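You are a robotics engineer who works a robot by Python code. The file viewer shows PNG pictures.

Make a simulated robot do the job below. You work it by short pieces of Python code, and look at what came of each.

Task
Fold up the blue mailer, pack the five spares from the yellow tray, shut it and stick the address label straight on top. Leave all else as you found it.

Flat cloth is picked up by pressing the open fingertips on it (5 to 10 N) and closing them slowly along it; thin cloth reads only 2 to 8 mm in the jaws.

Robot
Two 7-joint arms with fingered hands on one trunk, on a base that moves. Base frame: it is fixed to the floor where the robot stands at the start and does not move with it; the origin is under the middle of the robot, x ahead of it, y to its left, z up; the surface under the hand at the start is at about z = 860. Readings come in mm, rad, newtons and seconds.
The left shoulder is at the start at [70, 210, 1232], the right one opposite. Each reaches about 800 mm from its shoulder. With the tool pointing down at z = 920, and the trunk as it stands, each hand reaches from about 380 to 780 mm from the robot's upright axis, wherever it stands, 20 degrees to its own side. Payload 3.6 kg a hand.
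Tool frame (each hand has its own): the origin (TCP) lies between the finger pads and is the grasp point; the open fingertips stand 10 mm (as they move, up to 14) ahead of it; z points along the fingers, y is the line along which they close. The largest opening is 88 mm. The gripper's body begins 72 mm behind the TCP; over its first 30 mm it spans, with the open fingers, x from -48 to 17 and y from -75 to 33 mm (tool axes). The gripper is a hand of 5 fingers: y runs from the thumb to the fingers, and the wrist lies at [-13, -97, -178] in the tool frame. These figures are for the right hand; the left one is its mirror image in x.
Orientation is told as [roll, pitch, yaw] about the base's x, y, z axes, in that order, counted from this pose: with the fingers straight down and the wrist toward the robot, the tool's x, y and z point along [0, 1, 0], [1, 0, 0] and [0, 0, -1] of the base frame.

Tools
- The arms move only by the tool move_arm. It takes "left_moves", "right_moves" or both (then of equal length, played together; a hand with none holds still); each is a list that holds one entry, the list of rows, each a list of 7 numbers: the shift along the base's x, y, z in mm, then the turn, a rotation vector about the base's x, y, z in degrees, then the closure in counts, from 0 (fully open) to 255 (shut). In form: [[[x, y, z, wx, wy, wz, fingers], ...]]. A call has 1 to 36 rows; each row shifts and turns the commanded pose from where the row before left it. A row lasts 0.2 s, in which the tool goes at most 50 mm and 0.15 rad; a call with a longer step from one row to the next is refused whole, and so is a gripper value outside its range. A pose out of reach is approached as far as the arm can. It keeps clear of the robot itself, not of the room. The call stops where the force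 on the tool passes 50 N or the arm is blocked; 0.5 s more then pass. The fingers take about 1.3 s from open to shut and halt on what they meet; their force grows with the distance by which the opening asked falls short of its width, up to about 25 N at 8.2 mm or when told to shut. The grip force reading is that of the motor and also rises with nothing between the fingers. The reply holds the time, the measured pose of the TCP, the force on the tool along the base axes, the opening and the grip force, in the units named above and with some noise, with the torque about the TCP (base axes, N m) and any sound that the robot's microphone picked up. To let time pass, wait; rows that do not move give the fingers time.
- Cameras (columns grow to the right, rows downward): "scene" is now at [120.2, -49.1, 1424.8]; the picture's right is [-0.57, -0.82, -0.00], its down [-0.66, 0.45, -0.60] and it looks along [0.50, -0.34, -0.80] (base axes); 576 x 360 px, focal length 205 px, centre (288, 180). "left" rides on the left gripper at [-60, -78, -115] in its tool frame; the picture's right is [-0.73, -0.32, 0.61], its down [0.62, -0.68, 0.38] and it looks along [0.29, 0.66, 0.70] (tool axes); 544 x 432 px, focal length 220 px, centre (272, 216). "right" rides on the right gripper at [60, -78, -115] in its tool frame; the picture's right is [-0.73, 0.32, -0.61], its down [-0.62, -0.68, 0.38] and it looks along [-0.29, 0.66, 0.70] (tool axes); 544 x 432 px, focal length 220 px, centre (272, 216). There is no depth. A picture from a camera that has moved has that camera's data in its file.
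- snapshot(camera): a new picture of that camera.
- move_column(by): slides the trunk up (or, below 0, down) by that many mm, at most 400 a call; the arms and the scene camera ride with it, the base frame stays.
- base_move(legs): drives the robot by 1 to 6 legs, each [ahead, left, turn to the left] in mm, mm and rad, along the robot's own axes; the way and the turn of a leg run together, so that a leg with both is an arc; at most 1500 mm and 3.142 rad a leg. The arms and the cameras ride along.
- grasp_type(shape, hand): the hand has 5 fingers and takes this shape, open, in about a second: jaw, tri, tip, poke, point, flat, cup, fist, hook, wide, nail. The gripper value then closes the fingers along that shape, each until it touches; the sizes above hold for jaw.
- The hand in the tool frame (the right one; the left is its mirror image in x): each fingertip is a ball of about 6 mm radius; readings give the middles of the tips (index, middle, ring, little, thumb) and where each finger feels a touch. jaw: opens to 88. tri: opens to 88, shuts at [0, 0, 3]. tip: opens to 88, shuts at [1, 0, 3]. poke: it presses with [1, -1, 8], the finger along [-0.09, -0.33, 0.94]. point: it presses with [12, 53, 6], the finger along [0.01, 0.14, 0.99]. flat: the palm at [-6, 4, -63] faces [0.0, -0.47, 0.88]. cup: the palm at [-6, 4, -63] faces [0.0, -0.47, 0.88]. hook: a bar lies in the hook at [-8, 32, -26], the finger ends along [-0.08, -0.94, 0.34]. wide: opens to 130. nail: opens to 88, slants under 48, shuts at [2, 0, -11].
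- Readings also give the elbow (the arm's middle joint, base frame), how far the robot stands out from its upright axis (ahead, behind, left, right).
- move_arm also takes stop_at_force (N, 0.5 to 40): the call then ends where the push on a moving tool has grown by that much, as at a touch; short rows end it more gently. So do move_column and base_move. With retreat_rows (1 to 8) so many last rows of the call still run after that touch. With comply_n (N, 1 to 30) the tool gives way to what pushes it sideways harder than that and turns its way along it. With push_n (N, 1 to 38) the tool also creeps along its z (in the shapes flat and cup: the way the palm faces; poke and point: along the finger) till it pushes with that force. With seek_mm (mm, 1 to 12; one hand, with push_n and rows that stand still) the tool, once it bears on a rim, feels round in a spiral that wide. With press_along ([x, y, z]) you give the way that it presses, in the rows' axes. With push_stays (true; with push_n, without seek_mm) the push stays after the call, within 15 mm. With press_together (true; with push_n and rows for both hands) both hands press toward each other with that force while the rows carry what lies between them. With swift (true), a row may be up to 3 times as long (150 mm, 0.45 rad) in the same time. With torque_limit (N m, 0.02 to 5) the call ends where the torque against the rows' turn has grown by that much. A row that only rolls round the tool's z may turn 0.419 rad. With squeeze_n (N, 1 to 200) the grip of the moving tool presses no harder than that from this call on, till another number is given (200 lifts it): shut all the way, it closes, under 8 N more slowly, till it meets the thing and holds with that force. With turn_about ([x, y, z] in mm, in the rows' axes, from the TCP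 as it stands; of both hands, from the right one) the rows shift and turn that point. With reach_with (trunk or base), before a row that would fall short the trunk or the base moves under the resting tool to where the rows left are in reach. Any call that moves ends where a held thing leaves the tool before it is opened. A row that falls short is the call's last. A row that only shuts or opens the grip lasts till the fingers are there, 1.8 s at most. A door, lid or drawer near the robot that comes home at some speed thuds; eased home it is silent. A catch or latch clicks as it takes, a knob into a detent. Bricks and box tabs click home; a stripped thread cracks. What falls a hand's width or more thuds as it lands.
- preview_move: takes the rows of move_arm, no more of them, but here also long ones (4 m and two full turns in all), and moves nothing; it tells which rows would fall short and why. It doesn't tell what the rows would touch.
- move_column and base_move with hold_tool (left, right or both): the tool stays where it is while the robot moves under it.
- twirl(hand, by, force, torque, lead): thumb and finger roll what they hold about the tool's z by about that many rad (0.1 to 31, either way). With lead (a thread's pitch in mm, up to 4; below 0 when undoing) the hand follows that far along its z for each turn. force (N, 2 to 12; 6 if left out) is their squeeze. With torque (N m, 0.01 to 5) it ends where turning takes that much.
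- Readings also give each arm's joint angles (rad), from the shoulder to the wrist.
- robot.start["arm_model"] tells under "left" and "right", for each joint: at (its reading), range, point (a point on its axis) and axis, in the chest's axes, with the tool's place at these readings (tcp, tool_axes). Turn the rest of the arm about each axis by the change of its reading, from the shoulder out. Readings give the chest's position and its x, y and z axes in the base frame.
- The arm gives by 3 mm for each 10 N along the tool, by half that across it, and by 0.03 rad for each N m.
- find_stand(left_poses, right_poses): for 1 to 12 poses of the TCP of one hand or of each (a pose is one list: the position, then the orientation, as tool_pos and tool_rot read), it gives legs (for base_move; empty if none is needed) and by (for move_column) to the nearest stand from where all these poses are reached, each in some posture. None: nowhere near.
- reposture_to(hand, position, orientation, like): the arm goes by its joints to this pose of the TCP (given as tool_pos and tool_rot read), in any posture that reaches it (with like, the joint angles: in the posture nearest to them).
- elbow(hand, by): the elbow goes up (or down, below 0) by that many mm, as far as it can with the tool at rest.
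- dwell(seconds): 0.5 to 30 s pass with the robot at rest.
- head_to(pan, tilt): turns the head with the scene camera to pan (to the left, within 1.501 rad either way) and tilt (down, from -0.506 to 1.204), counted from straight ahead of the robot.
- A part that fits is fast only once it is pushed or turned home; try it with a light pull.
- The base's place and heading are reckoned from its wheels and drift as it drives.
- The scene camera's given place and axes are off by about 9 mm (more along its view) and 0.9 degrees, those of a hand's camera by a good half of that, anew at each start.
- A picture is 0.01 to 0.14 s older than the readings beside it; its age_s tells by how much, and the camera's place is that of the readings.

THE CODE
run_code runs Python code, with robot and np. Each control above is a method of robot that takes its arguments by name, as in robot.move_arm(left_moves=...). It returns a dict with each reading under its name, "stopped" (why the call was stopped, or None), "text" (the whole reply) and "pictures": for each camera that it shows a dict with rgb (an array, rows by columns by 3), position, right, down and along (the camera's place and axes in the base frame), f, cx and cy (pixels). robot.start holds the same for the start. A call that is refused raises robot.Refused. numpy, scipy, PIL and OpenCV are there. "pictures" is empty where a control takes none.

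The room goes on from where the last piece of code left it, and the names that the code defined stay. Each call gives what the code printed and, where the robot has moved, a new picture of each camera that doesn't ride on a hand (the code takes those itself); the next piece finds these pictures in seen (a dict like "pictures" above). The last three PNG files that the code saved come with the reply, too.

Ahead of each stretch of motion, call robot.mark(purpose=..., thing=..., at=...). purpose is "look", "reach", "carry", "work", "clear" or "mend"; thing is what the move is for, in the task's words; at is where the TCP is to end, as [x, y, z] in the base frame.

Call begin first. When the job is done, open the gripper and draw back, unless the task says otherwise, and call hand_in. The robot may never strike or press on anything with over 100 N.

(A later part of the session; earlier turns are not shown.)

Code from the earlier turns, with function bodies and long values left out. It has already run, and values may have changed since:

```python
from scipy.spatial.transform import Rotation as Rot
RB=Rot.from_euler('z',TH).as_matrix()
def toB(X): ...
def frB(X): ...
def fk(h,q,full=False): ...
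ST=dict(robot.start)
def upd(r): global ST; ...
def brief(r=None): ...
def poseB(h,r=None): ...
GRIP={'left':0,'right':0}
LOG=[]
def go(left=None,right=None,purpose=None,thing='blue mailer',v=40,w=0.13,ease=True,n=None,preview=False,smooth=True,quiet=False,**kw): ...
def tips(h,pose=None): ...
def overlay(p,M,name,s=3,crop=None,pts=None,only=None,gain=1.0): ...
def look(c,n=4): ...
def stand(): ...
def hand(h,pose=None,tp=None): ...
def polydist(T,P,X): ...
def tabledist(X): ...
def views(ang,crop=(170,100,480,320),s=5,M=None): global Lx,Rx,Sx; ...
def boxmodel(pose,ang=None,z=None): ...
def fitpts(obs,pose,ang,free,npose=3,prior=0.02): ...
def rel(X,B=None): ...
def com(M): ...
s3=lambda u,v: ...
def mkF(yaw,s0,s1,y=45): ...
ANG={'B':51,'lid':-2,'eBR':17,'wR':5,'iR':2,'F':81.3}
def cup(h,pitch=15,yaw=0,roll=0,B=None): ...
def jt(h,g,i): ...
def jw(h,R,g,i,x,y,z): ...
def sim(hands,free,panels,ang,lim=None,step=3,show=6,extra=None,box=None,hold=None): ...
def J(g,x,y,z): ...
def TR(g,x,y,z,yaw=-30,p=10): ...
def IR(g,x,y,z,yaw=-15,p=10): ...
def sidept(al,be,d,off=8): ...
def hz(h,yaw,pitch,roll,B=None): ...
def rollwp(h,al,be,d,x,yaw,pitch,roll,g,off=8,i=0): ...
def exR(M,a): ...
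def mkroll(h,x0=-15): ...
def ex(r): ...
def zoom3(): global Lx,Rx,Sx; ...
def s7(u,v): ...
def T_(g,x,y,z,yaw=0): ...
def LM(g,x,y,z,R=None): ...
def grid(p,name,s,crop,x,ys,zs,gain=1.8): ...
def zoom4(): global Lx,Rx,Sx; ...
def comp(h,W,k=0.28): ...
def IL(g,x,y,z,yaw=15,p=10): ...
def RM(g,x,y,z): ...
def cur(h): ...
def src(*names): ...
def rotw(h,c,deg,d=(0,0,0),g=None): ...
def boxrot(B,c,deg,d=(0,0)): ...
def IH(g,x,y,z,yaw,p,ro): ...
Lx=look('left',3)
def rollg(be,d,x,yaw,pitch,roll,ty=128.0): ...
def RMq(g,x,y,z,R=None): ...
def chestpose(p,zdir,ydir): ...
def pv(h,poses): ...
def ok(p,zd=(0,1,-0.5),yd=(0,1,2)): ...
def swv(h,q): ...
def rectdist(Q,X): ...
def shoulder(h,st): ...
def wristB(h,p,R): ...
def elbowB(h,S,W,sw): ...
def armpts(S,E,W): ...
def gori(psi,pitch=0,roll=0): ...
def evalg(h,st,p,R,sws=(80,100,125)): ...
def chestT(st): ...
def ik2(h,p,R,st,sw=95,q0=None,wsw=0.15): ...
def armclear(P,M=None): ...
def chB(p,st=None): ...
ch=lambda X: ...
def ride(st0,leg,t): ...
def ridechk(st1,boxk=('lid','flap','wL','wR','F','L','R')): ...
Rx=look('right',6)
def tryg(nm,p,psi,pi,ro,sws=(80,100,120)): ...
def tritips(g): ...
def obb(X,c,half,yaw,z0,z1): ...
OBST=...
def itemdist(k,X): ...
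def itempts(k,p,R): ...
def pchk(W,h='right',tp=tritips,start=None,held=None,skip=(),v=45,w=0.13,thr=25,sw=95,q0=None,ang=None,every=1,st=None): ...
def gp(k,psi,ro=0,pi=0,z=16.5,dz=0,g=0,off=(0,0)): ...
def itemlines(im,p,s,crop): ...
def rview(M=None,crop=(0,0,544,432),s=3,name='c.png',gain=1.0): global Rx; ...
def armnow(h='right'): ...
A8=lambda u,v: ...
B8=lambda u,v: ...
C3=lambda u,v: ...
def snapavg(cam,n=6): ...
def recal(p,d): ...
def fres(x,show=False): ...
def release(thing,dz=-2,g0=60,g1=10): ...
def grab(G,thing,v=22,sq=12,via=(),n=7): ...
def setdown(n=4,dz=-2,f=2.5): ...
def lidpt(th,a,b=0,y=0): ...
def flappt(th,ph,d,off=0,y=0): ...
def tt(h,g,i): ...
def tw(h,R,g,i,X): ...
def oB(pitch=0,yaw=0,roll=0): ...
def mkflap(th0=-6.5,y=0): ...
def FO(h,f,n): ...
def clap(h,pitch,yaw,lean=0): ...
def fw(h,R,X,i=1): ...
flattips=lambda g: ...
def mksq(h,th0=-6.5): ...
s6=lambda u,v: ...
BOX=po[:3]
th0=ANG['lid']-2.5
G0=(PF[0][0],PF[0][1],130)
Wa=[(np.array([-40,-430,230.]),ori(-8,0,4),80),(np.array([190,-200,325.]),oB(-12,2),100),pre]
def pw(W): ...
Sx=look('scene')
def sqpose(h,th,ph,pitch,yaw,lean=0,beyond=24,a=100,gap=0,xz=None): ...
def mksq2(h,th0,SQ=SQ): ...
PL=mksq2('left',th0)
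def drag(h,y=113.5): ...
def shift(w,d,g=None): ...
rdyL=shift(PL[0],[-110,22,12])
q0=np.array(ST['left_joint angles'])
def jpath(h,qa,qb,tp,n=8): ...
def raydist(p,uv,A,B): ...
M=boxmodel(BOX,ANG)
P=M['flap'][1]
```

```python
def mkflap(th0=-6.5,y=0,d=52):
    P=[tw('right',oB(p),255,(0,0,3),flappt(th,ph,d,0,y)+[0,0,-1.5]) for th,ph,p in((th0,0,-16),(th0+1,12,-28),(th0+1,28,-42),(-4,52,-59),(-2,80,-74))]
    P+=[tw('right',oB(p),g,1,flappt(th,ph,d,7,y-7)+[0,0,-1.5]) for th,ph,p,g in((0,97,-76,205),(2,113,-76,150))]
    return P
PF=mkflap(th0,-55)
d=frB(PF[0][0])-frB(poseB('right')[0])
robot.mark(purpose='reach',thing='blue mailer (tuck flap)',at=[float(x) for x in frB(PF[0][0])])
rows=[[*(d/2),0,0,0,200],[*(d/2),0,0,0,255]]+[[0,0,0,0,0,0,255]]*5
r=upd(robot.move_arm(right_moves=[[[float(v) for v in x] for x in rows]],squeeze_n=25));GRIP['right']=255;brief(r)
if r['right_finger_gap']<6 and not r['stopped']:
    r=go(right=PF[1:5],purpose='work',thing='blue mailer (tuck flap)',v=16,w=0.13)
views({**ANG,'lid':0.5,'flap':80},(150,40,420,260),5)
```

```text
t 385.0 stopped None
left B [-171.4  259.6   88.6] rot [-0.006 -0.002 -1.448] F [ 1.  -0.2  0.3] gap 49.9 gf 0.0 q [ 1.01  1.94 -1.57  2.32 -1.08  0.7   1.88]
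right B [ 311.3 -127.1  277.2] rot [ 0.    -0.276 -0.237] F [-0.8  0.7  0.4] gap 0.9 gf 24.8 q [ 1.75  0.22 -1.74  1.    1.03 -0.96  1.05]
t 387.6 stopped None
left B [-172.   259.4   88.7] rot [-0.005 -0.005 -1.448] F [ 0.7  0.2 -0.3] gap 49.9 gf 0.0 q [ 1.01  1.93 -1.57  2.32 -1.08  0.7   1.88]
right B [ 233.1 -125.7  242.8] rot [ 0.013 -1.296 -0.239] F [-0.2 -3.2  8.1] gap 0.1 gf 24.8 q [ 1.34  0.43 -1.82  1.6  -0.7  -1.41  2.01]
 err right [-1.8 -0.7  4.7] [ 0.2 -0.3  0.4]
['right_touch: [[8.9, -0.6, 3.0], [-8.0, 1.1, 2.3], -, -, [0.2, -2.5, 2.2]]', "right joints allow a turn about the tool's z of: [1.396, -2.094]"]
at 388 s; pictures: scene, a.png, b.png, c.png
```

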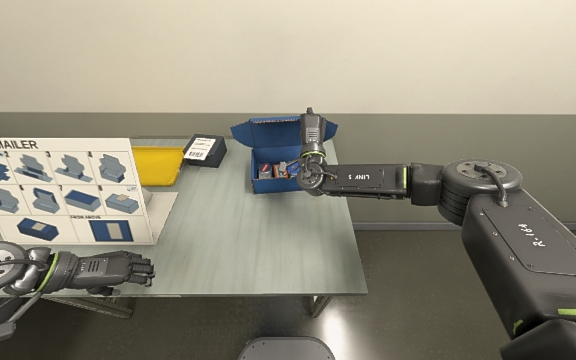

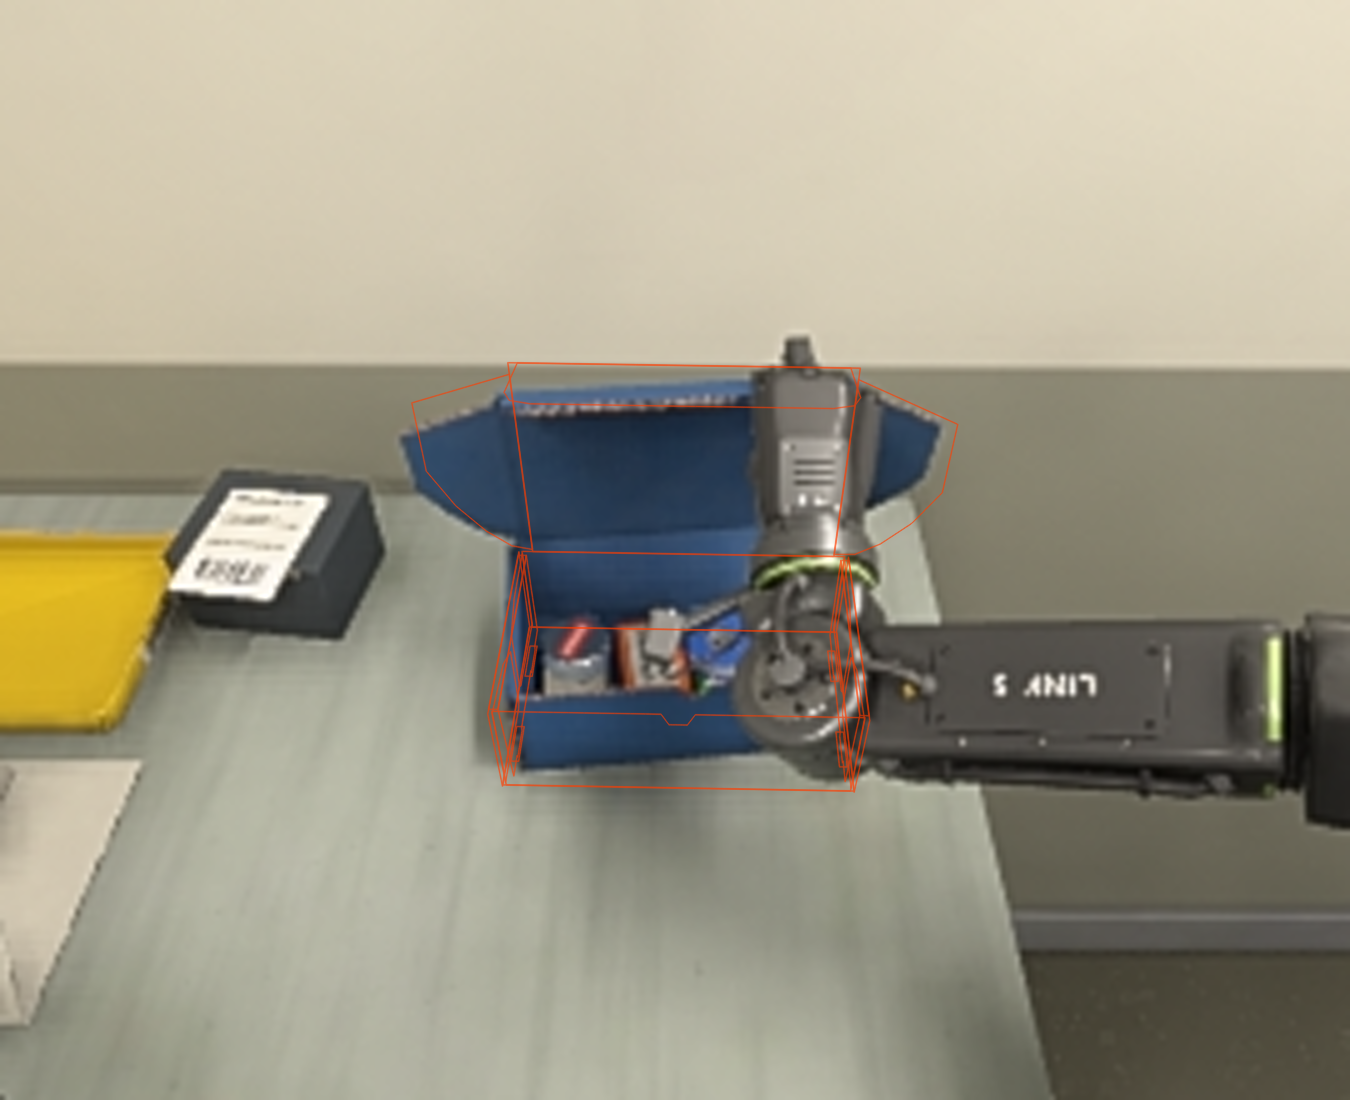

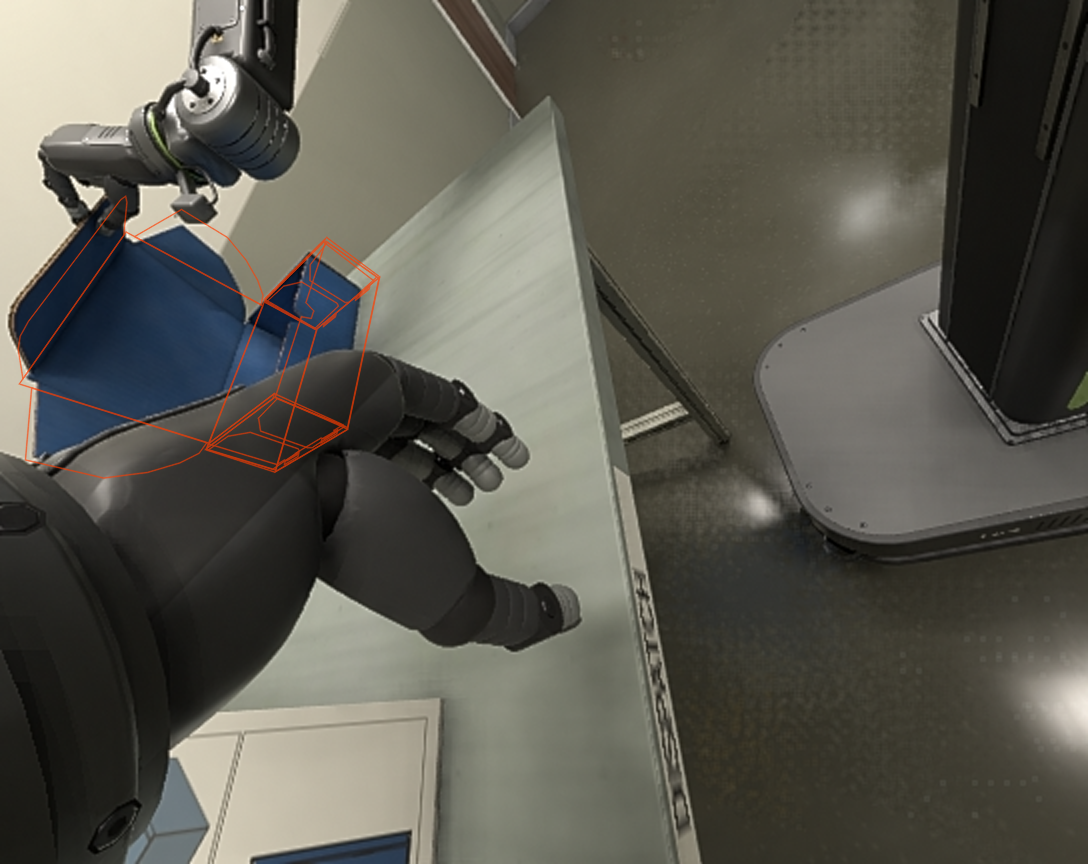

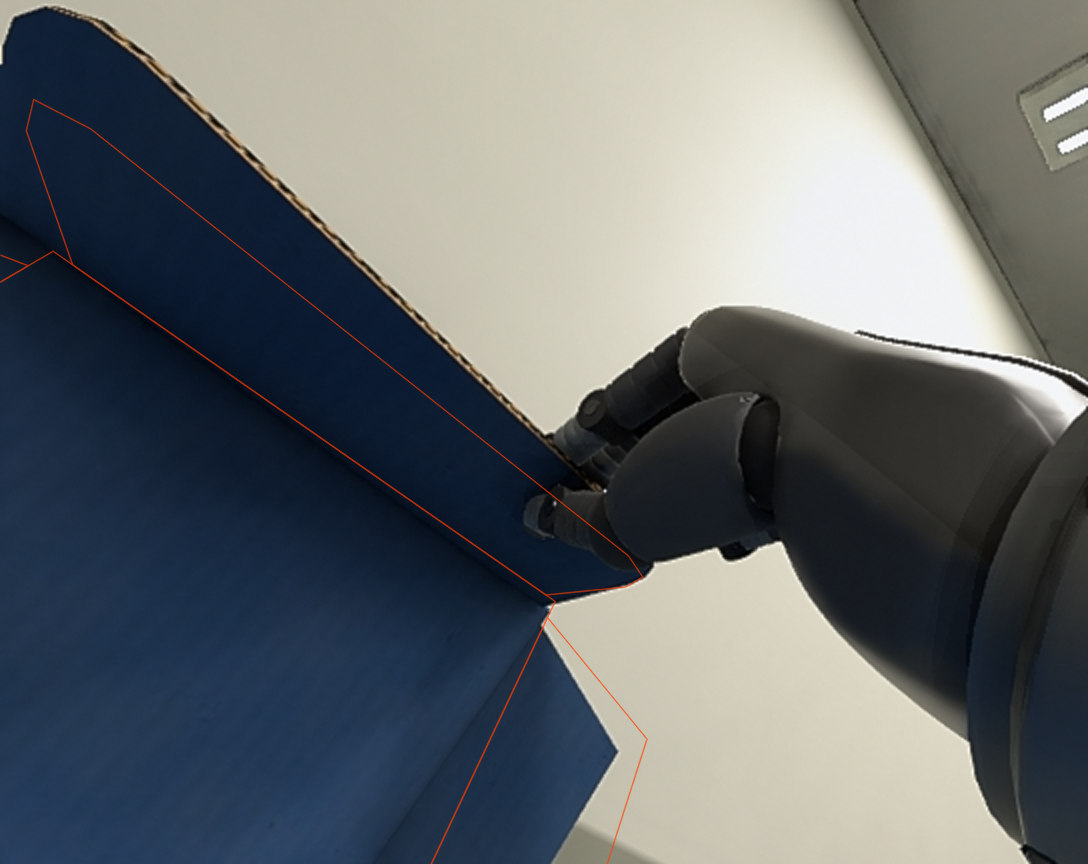

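```python
overlay(Sx,None,'a.png',10,(220,105,350,205),gain=1.2);overlay(Lx,None,'b.png',6,(0,80,210,250),gain=1.4);overlay(Rx,None,'c.png',3,gain=2.2)
print(ST['right_contact_force'],[ (k,ST[k]) for k in ST if 'torque' in k])
```

```text
[-0.9, -3.1, 8.1] [('left_wrist_torque', [0.0, -0.01, 0.0]), ('right_wrist_torque', [0.03, -0.04, 0.0])]
at 388 s; pictures: a.png, b.png, c.png
```

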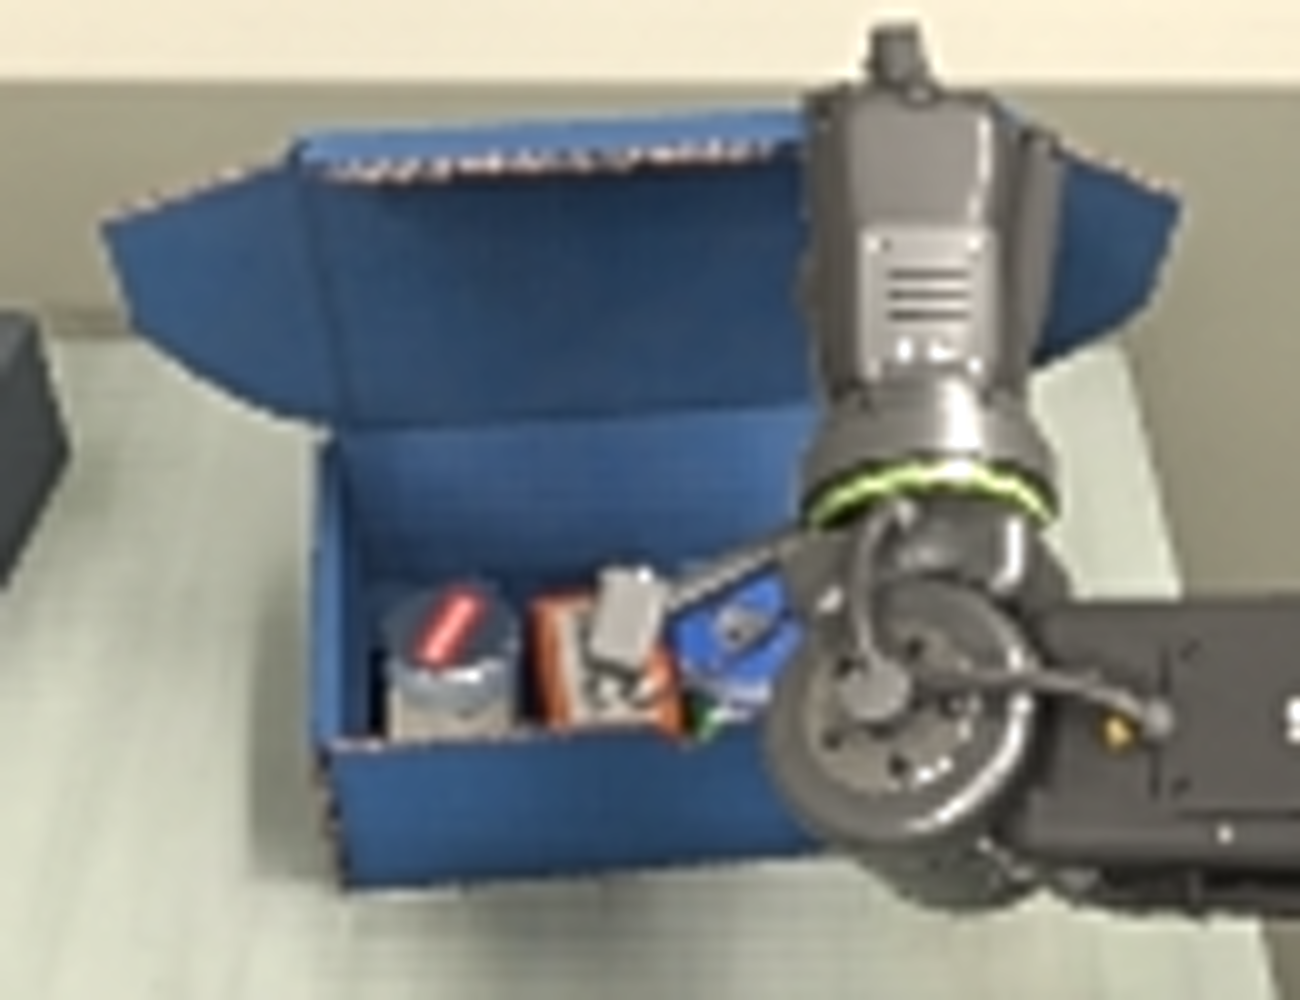

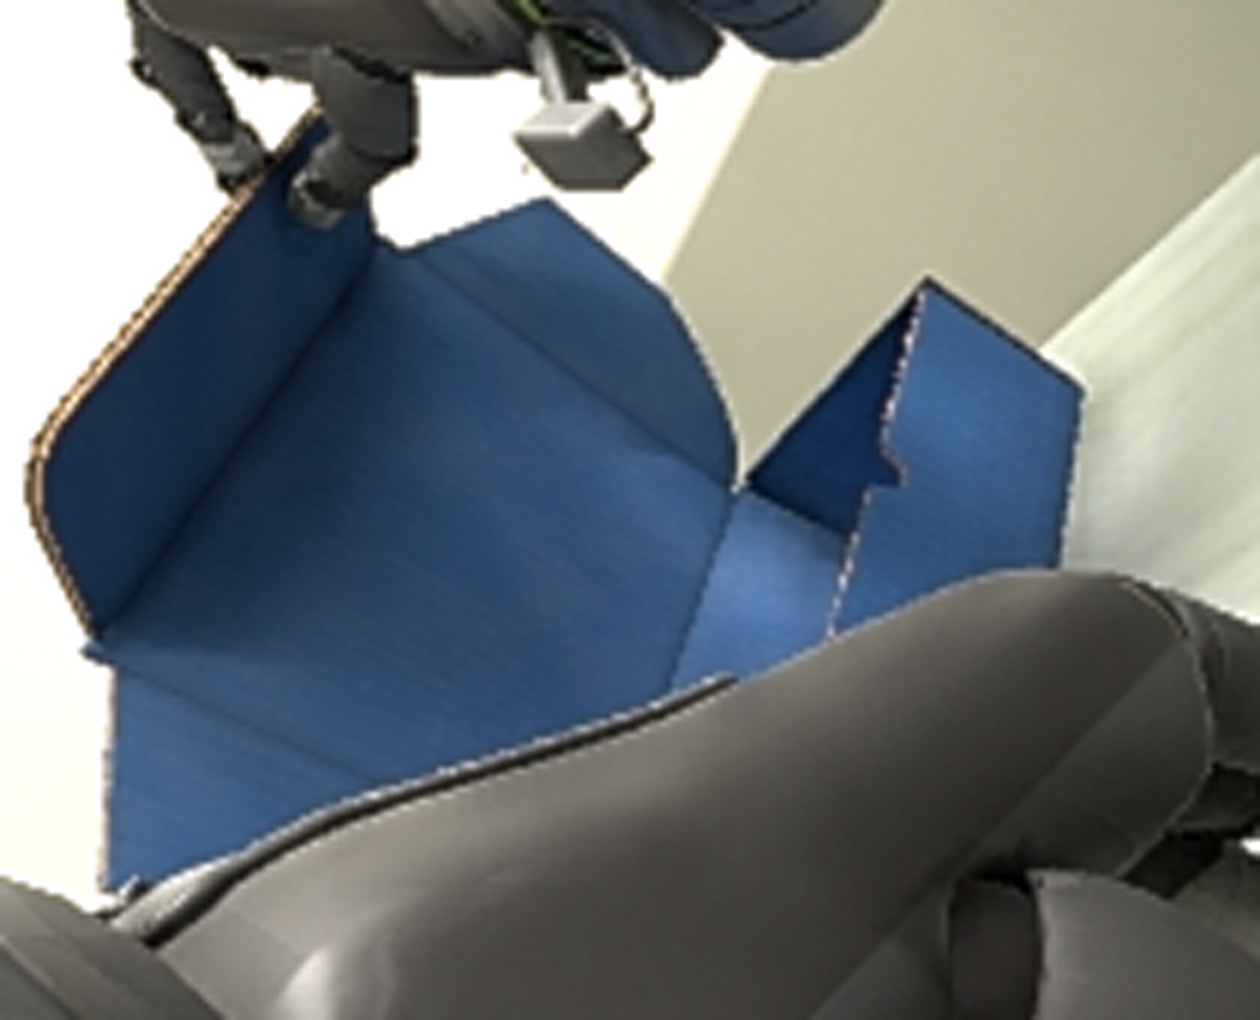

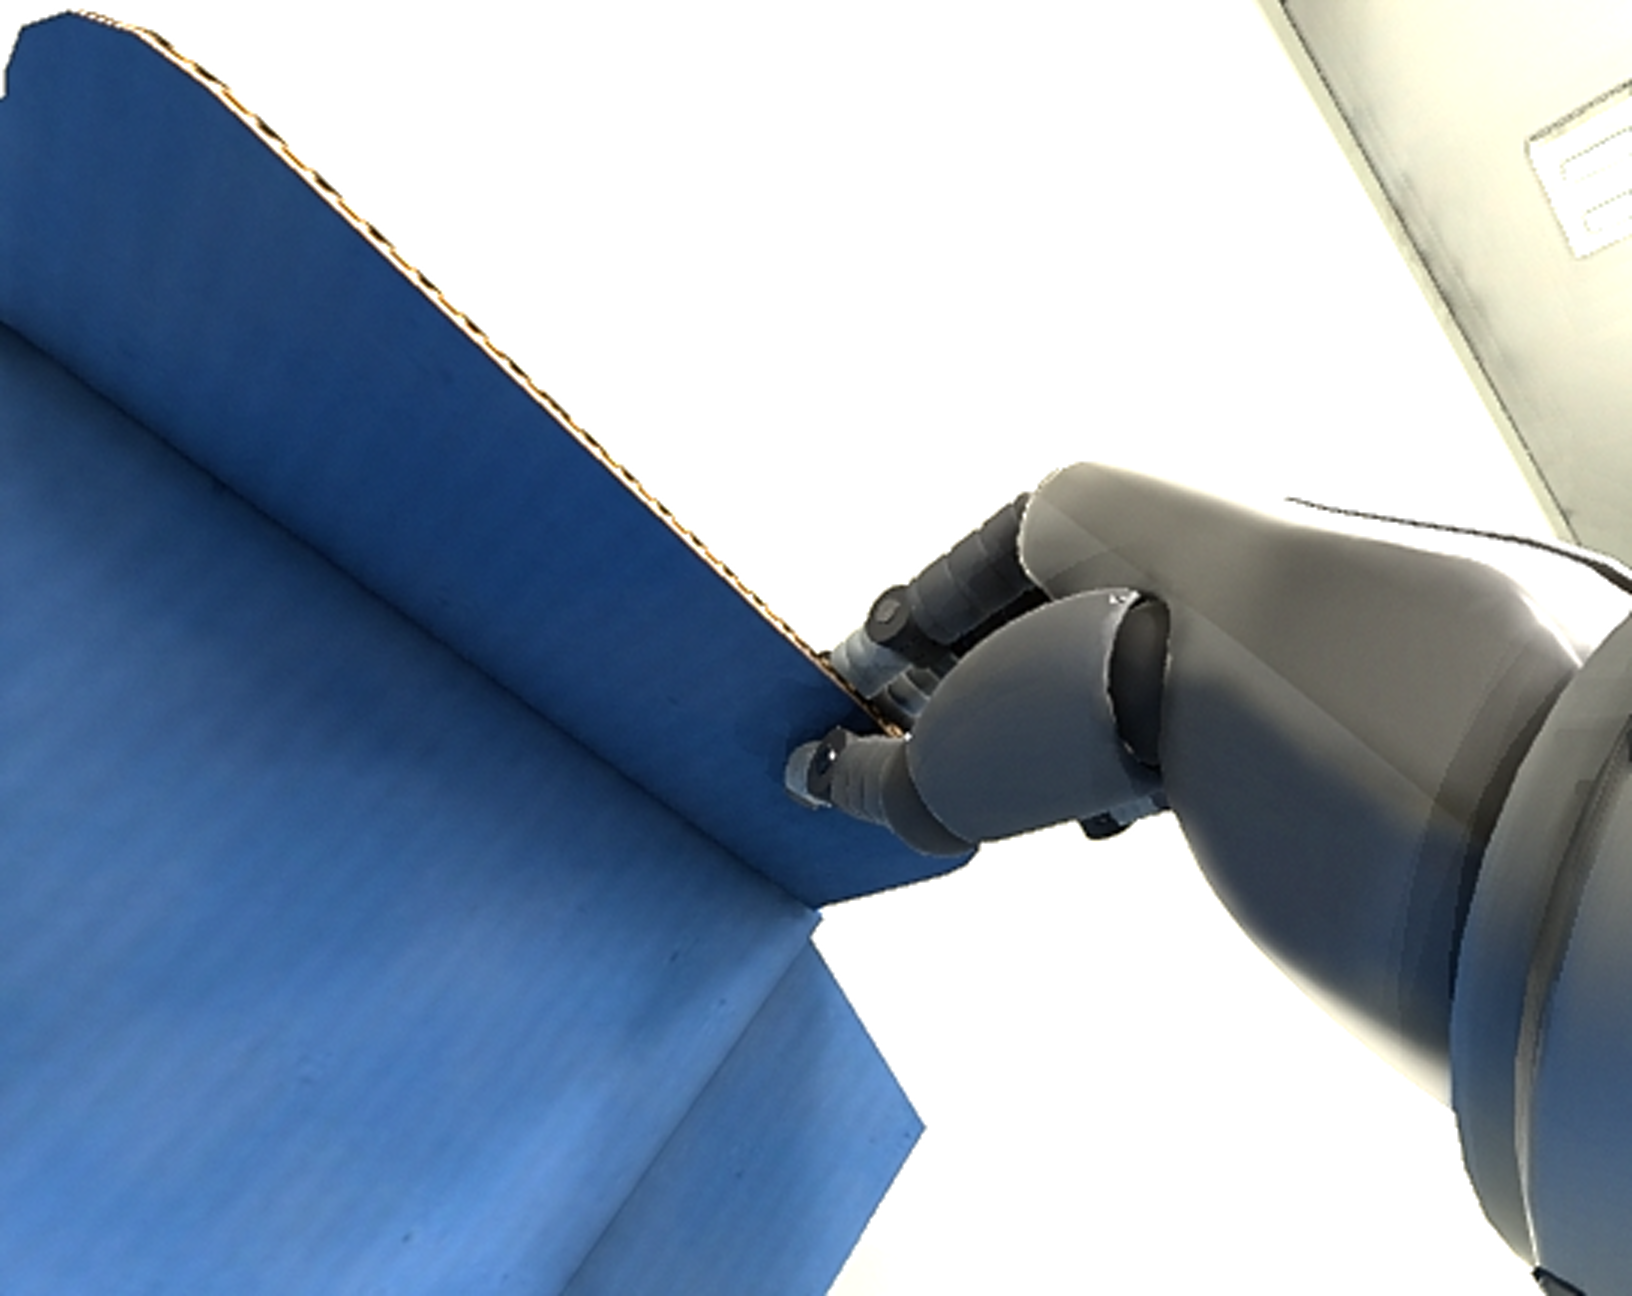

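```python
def U(crop,s): return lambda u,v:np.array([crop[0]+u/s,crop[1]+v/s])
a_=U((220,105),10);b_=U((0,80),6);c_=U((0,0),3)
obs=[(Sx,'base',3,a_(345,890)),(Sx,'lid',1,a_(297,137)),(Sx,'wL',5,a_(102,228)),(Sx,'wR',5,a_(1182,202)),(Sx,'lid',0,a_(340,432)),(Sx,'F',(76,-116),a_(328,745)),
(Lx,'wR',5,b_(547,198)),(Lx,'lid',1,b_(85,650)),(Lx,'lid',2,b_(385,238)),(Lx,'lid',3,b_(737,490)),(Lx,'base',2,b_(1085,392)),(Lx,'flap',3,b_(40,445)),(Lx,'wL',5,b_(103,892)),
(Rx,'lid',2,c_(822,915)),(Rx,'wR',5,c_(925,1128)),(Rx,'flap',3,c_(135,28))]
B1,A2=fitpts(obs,[225,-65,5],{**ANG,'lid':18,'flap':50},['lid','flap','wR','wL'])
B2,A3=fitpts(obs,[225,-65,5],{**ANG,'lid':18,'flap':50},['lid','flap','wR','wL'],npose=6)
M=boxmodel(B2,A3);overlay(Sx,M,'a.png',10,(220,105,350,205),gain=1.2);overlay(Lx,M,'b.png',6,(0,80,210,250),gain=1.4);overlay(Rx,M,'c.png',2,gain=2.2)
print(M['base'][1].round(1));T=M['flap'][0];print((tips('right')-T[:3,3])@T[:3,:3])
```

```text
pose [231.9 -67.6   4.9   0.    0.    0. ] {'B': 87.5, 'lid': 17.7, 'eBR': 90.0, 'wR': 15.8, 'iR': 92.0, 'F': 92.0, 'eBL': 90.0, 'eFR': 90.0, 'R': 90.0, 'sR': 88.0, 'eFL': 90.0, 'L': 90.5, 'sL': 88.0, 'iL': 91.0, 'wL': 0.4, 'flap': 50.8} res [1.6 1.2 1.7 0.9 0.7 1.1 2.8 1.9 2.  1.  0.6 4.3 0.9 2.5 2.  0.3]
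pose [232.  -66.5   4.7  -0.7   0.3  -0.6] {'B': 87.5, 'lid': 17.0, 'eBR': 90.0, 'wR': 15.0, 'iR': 92.0, 'F': 92.0, 'eBL': 90.0, 'eFR': 90.0, 'R': 90.0, 'sR': 88.0, 'eFL': 90.0, 'L': 90.5, 'sL': 88.0, 'iL': 91.0, 'wL': 1.6, 'flap': 51.7} res [1.9 1.1 1.7 1.  0.7 1.1 2.8 1.3 2.2 1.3 0.9 4.6 0.5 1.8 1.4 0.3]
[[ 298.5   59.9    4.5]
 [ 318.5 -180.3    3.2]
 [ 165.5 -193.     1.8]
 [ 145.6   47.2    3. ]]
[[ 45.19817577 -50.10741928  -5.25910699]
 [ 47.61204045 -66.24303026  -4.54825146]
 [103.98361701 -73.39091068  10.88558027]
 [109.32396311 -83.33054738  11.93644935]
 [ 45.16513486 -57.38375916   4.80139927]]
at 388 s; pictures: a.png, b.png, c.png
```

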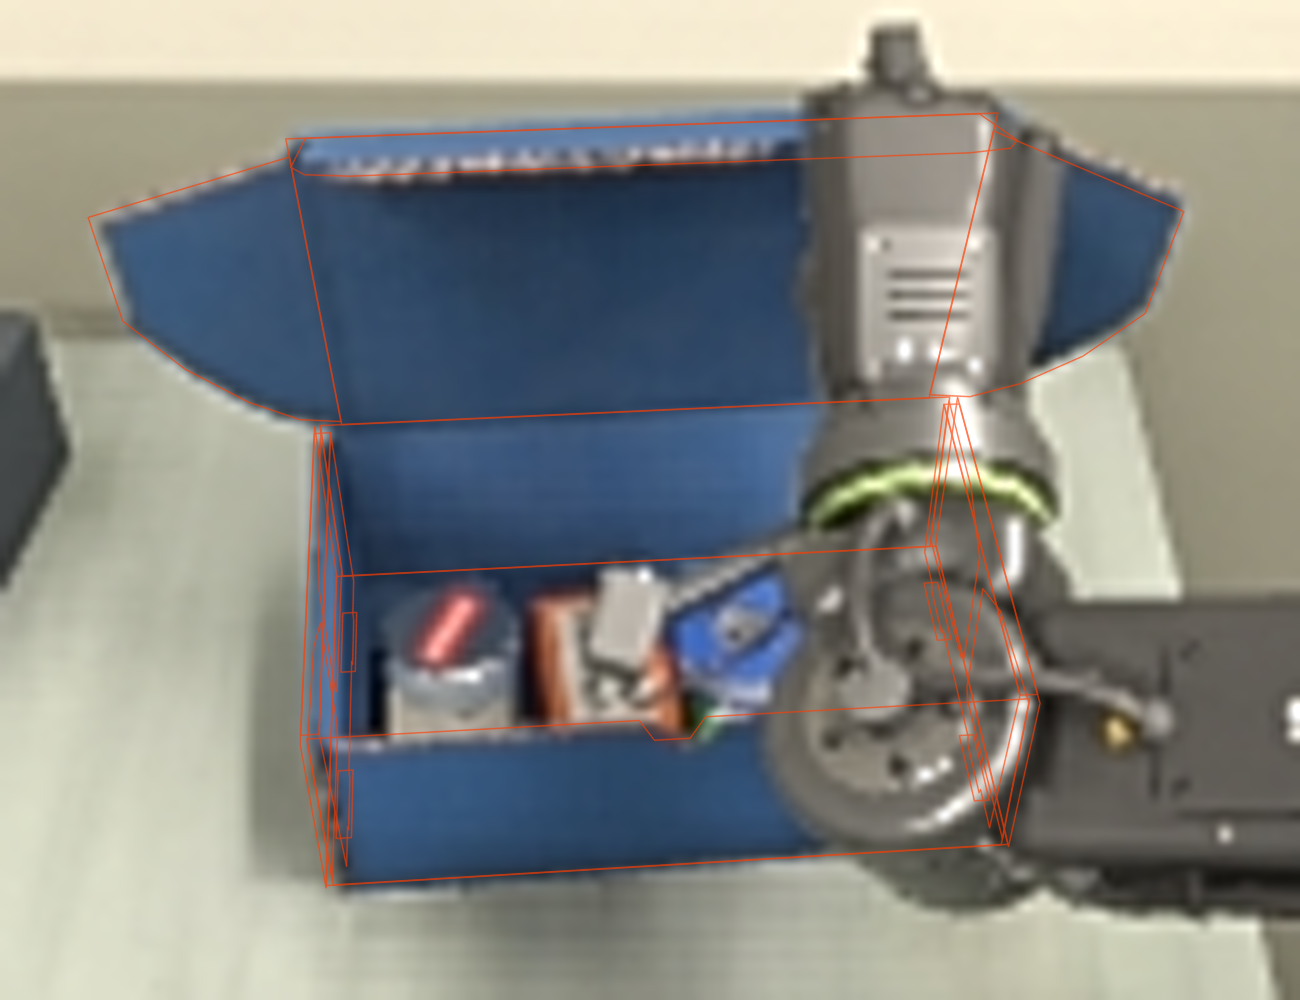

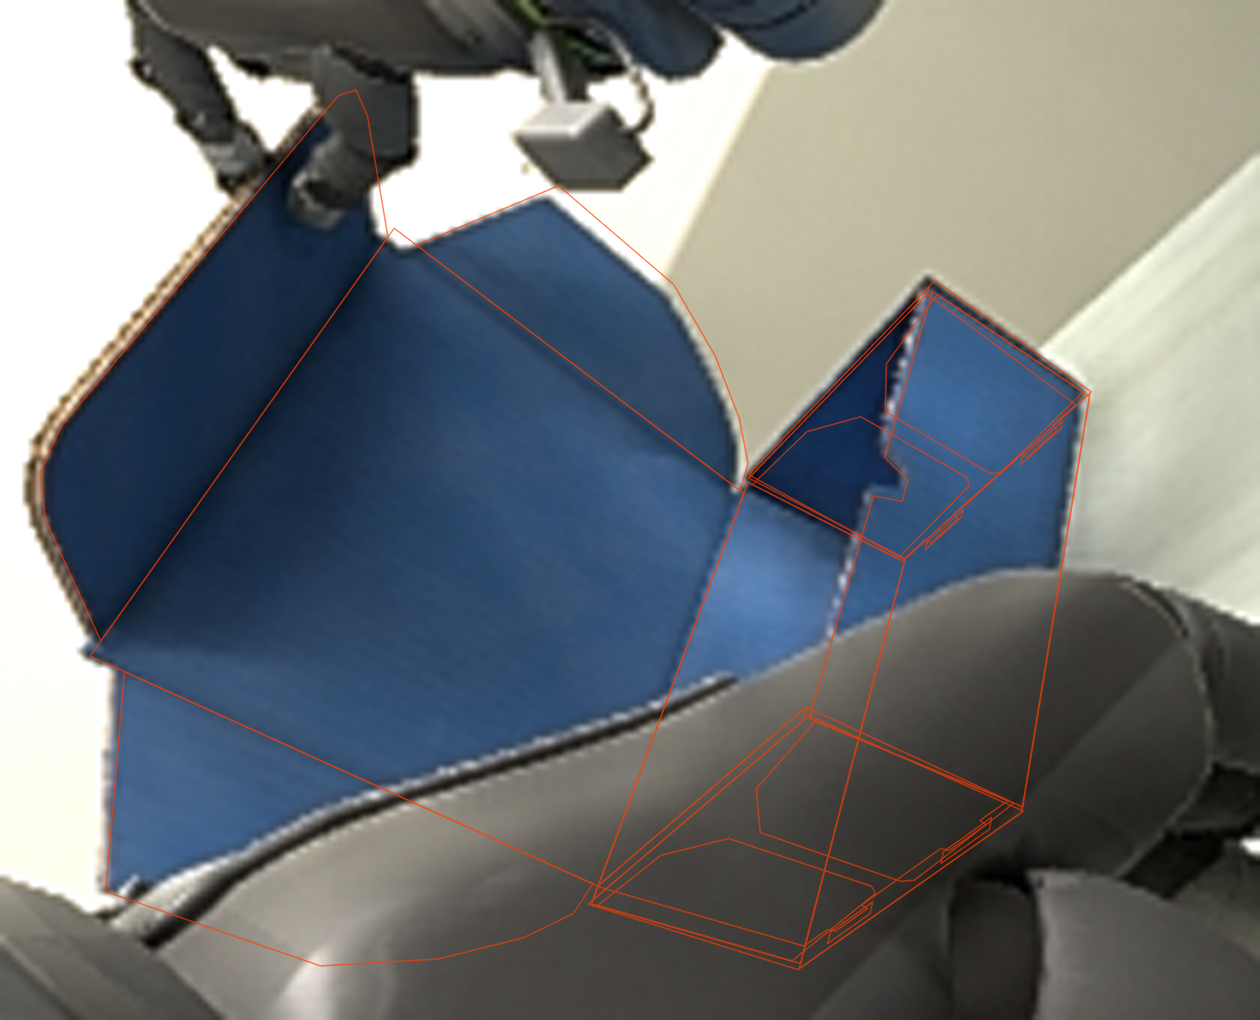

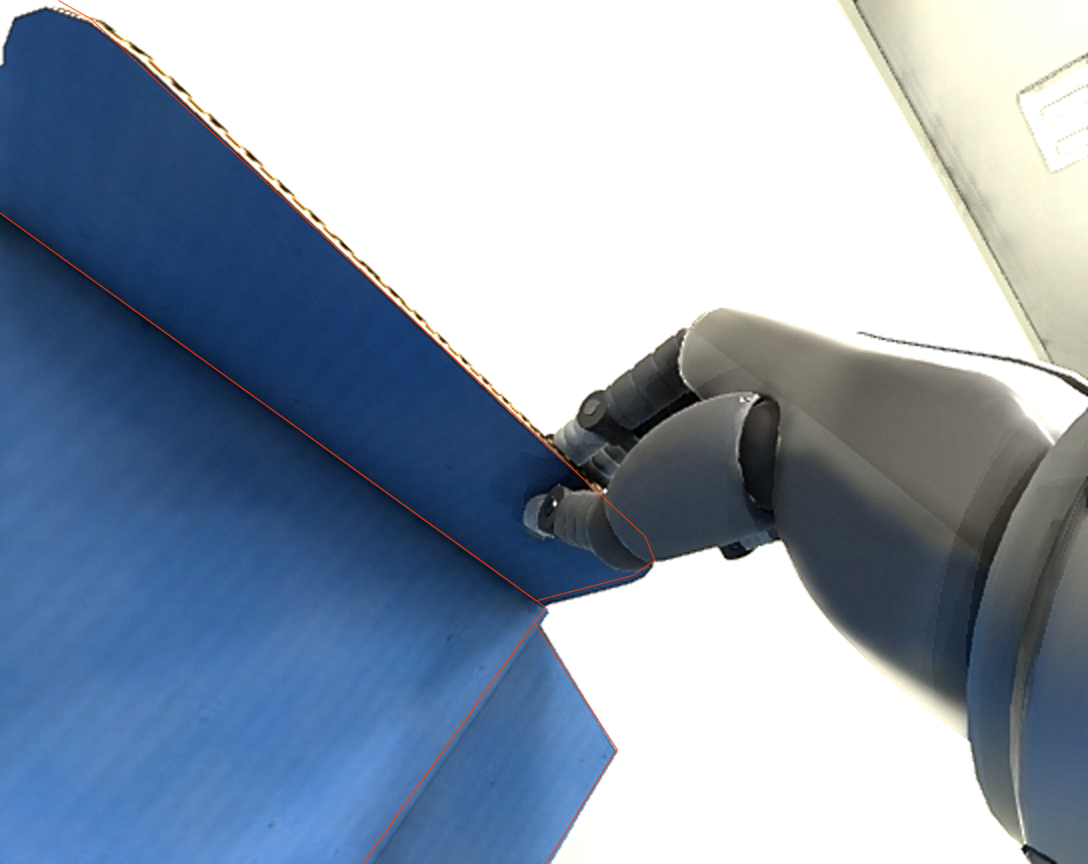

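```python
BOX=[232.0,-67.3,4.8];ANG={**ANG,'lid':17.5,'flap':51.3,'wR':15.3,'wL':1.0}
for L in LOG[-1:]: print(L['text'])
print(rel(poseB('right')[0]+poseB('right')[1]@[0,0,3]),flappt(15,51.3,46,0,-57))
def mk2(d=47,y=-58):
    P=[tw('right',oB(p,yw),255,(0,0,3),flappt(th,ph,d,0,y)+[0,0,-2.5]) for th,ph,p,yw in((9,63,-73,-3),(4,80,-73,-1))]
    P+=[tw('right',oB(p),g,1,flappt(th,ph,d+2,7,y-7)+[0,0,-2.5]) for th,ph,p,g in((3,97,-73,205),(3,113,-72,150))]
    return P
PF2=mk2();pw(PF2)
go(right=PF2,preview=True,v=12)
q=pchk(PF2,v=20,skip=('flap',),sw=swv('right',np.array(ST['right_joint angles']))[0]);print(q)
x=sim({'right':([cur('right')]+PF2,tritips)},['flap'],['flap'],{**ANG,'lid':6,'flap':60},step=3,show=3) if 0 else None
for w,(th,ph) in zip(PF2,((9,63),(4,80),(3,97),(3,113))):
    M=boxmodel(BOX,{**ANG,'lid':th+2.5,'flap':ph});H=hand('right',w,tritips(w[2]));d=polydist(*M['flap'],H[0])[0]-H[1]
    print(th,ph,{n:round(d[H[2]==n].min(),1) for n in set(H[2]) if d[H[2]==n].min()<15})
```

```text
time_s: 387.6
left_tool_pos: [245.2, -84.9, 948.7]
left_tool_rot: [-0.005, -0.005, -1.448]
left_contact_force: [0.7, 0.1, -0.3]
left_wrist_torque: [0.0, -0.01, 0.0]
left_finger_gap: 49.9
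left_grasp_force: 0.0
left_shape: jaw
left_fingertips: [[-4.8, 30.8, 3.8], [10.3, 30.5, 2.4], [22.6, 30.8, 0.5], [34.8, 33.0, -9.4], [0.0, -31.2, 3.3]]
left_joint angles: [1.007, 1.932, -1.573, 2.316, -1.077, 0.698, 1.878]
left_elbow: [34.9, 144.6, 1279.1]
right_tool_pos: [559.0, -547.5, 1102.8]
right_tool_rot: [0.013, -1.296, -0.239]
right_contact_force: [-0.9, -3.1, 8.1]
right_wrist_torque: [0.03, -0.04, 0.0]
right_finger_gap: 0.1
right_grasp_force: 24.8
right_shape: tri
right_fingertips: [[8.1, 3.5, 3.1], [-8.2, 3.5, 2.1], [-20.8, -4.2, -54.9], [-31.2, -4.3, -59.4], [0.5, -6.3, 2.5]]
right_touch: [[8.9, -0.6, 3.0], [-8.0, 1.1, 2.3], -, -, [0.2, -2.5, 2.2]]
right_joint angles: [1.342, 0.428, -1.824, 1.599, -0.696, -1.407, 2.014]
right_elbow: [191.8, -731.4, 1161.2]
right joints allow a turn about the tool's z of: [1.396, -2.094]
trunk travel left (down, up): [-768.0, 172.0]
robot x, y, heading: [-81.5, -352.2, -0.223]
stands out: [679.0, 267.0, 569.0, 381.0]
chest position: [-78.3, -350.2, 1233.7]
chest axes: [[0.9755, -0.22, -0.0004], [0.22, 0.9755, -0.0007], [0.0005, 0.0006, 1.0]]
head pan, tilt: [-0.002, 0.848]
[ -0.88408715 -58.58397303 238.18601605] [ -0.85119636 -57.         237.62431573]
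[ 245.8 -124.2  239.1] [  9.  -57.8 235.3] [ 0.96  0.03 -0.29] [0.29 0.01 0.96] 255
[ 256.7 -123.4  231. ] [ 19.9 -57.9 227.2] [ 0.95  0.06 -0.29] [0.29 0.02 0.96] 255
[ 252.3 -123.8  210.7] [ 15.5 -58.  206.9] [ 0.95  0.08 -0.29] [0.29 0.02 0.96] 205
[ 251.4 -123.9  188.4] [ 14.6 -58.  184.6] [ 0.95  0.08 -0.31] [0.31 0.03 0.95] 150
8 rows; every row is in reach
right fingertips at the last pose, as now bent (base frame): [[585.0, -542.0, 1046.0], [582.0, -558.0, 1047.0], [524.0, -562.0, 1058.0], [518.0, -572.0, 1059.0], [580.0, -549.0, 1038.0]]
6 rows
0 [233, -126, 243] e0 q6:0.26 sw70 {}
1 [239, -125, 242] e0 q6:0.26 sw73 {}
2 [252, -124, 236] e0 q6:0.27 sw81 {'lid': 'thumb19'}
3 [255, -124, 223] e0 q6:0.27 sw85 {'lid': 'index13'}
4 [252, -124, 206] e0 q6:0.27 sw85 {'lid': 'middle13'}
5 [251, -124, 194] e0 q6:0.27 sw85 {'lid': 'middle13'}
6 [251, -124, 188] e0 q6:0.27 sw85 {'lid': 'middle14'}
[ 1.11663195  0.42504194 -1.62692218  1.42075958 -0.9208808  -1.14170595
  2.08670585]
9 63 {np.str_('index'): np.float64(-3.8), np.str_('thumb'): np.float64(2.9), np.str_('ring'): np.float64(9.6), np.str_('middle'): np.float64(-4.0)}
4 80 {np.str_('index'): np.float64(-4.1), np.str_('thumb'): np.float64(2.9), np.str_('ring'): np.float64(10.7), np.str_('middle'): np.float64(-4.1)}
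3 97 {np.str_('index'): np.float64(-3.0), np.str_('thumb'): np.float64(13.5), np.str_('middle'): np.float64(-3.0)}
3 113 {np.str_('index'): np.float64(-2.6), np.str_('middle'): np.float64(-2.7)}
at 388 s; pictures: scene
```

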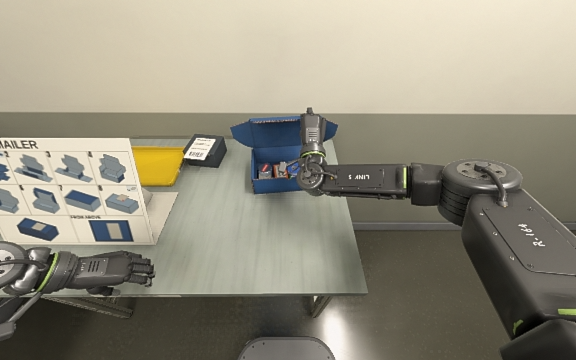

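```python
r=go(right=PF2[:2],purpose='work',thing='blue mailer (tuck flap)',n=6,w=0.13)
Sx=look('scene');Lx=look('left',3);Rx=look('right',3);M=boxmodel(BOX,{**ANG,'lid':6.5,'flap':80})
overlay(Sx,M,'a.png',10,(220,105,350,205),gain=1.2);overlay(Lx,M,'b.png',6,(0,80,210,250),gain=1.4);overlay(Rx,M,'c.png',2,gain=2.2)
```

```text
t 389.3 stopped None
left B [-172.   257.9   89.5] rot [-0.005 -0.005 -1.448] F [-1.1 -0.7  0.1] gap 49.9 gf 0.1 q [ 1.01  1.93 -1.57  2.32 -1.08  0.7   1.88]
right B [ 256.3 -124.4  231.6] rot [ 0.002 -1.287 -0.155] F [-1.2 -1.2  8.6] gap 0.1 gf 24.8 q [ 1.25  0.43 -1.71  1.48 -0.8  -1.22  2.06]
 err right [-0.4 -1.   0.6] [ 0.1 -0.7 -0.3]
['right_touch: [[7.0, -0.3, 4.0], [-6.6, 0.6, 5.5], -, -, [-0.1, -3.2, 1.5]]', "right joints allow a turn about the tool's z of: [1.571, -4.712]"]
at 389 s; pictures: scene, a.png, b.png, c.png
```

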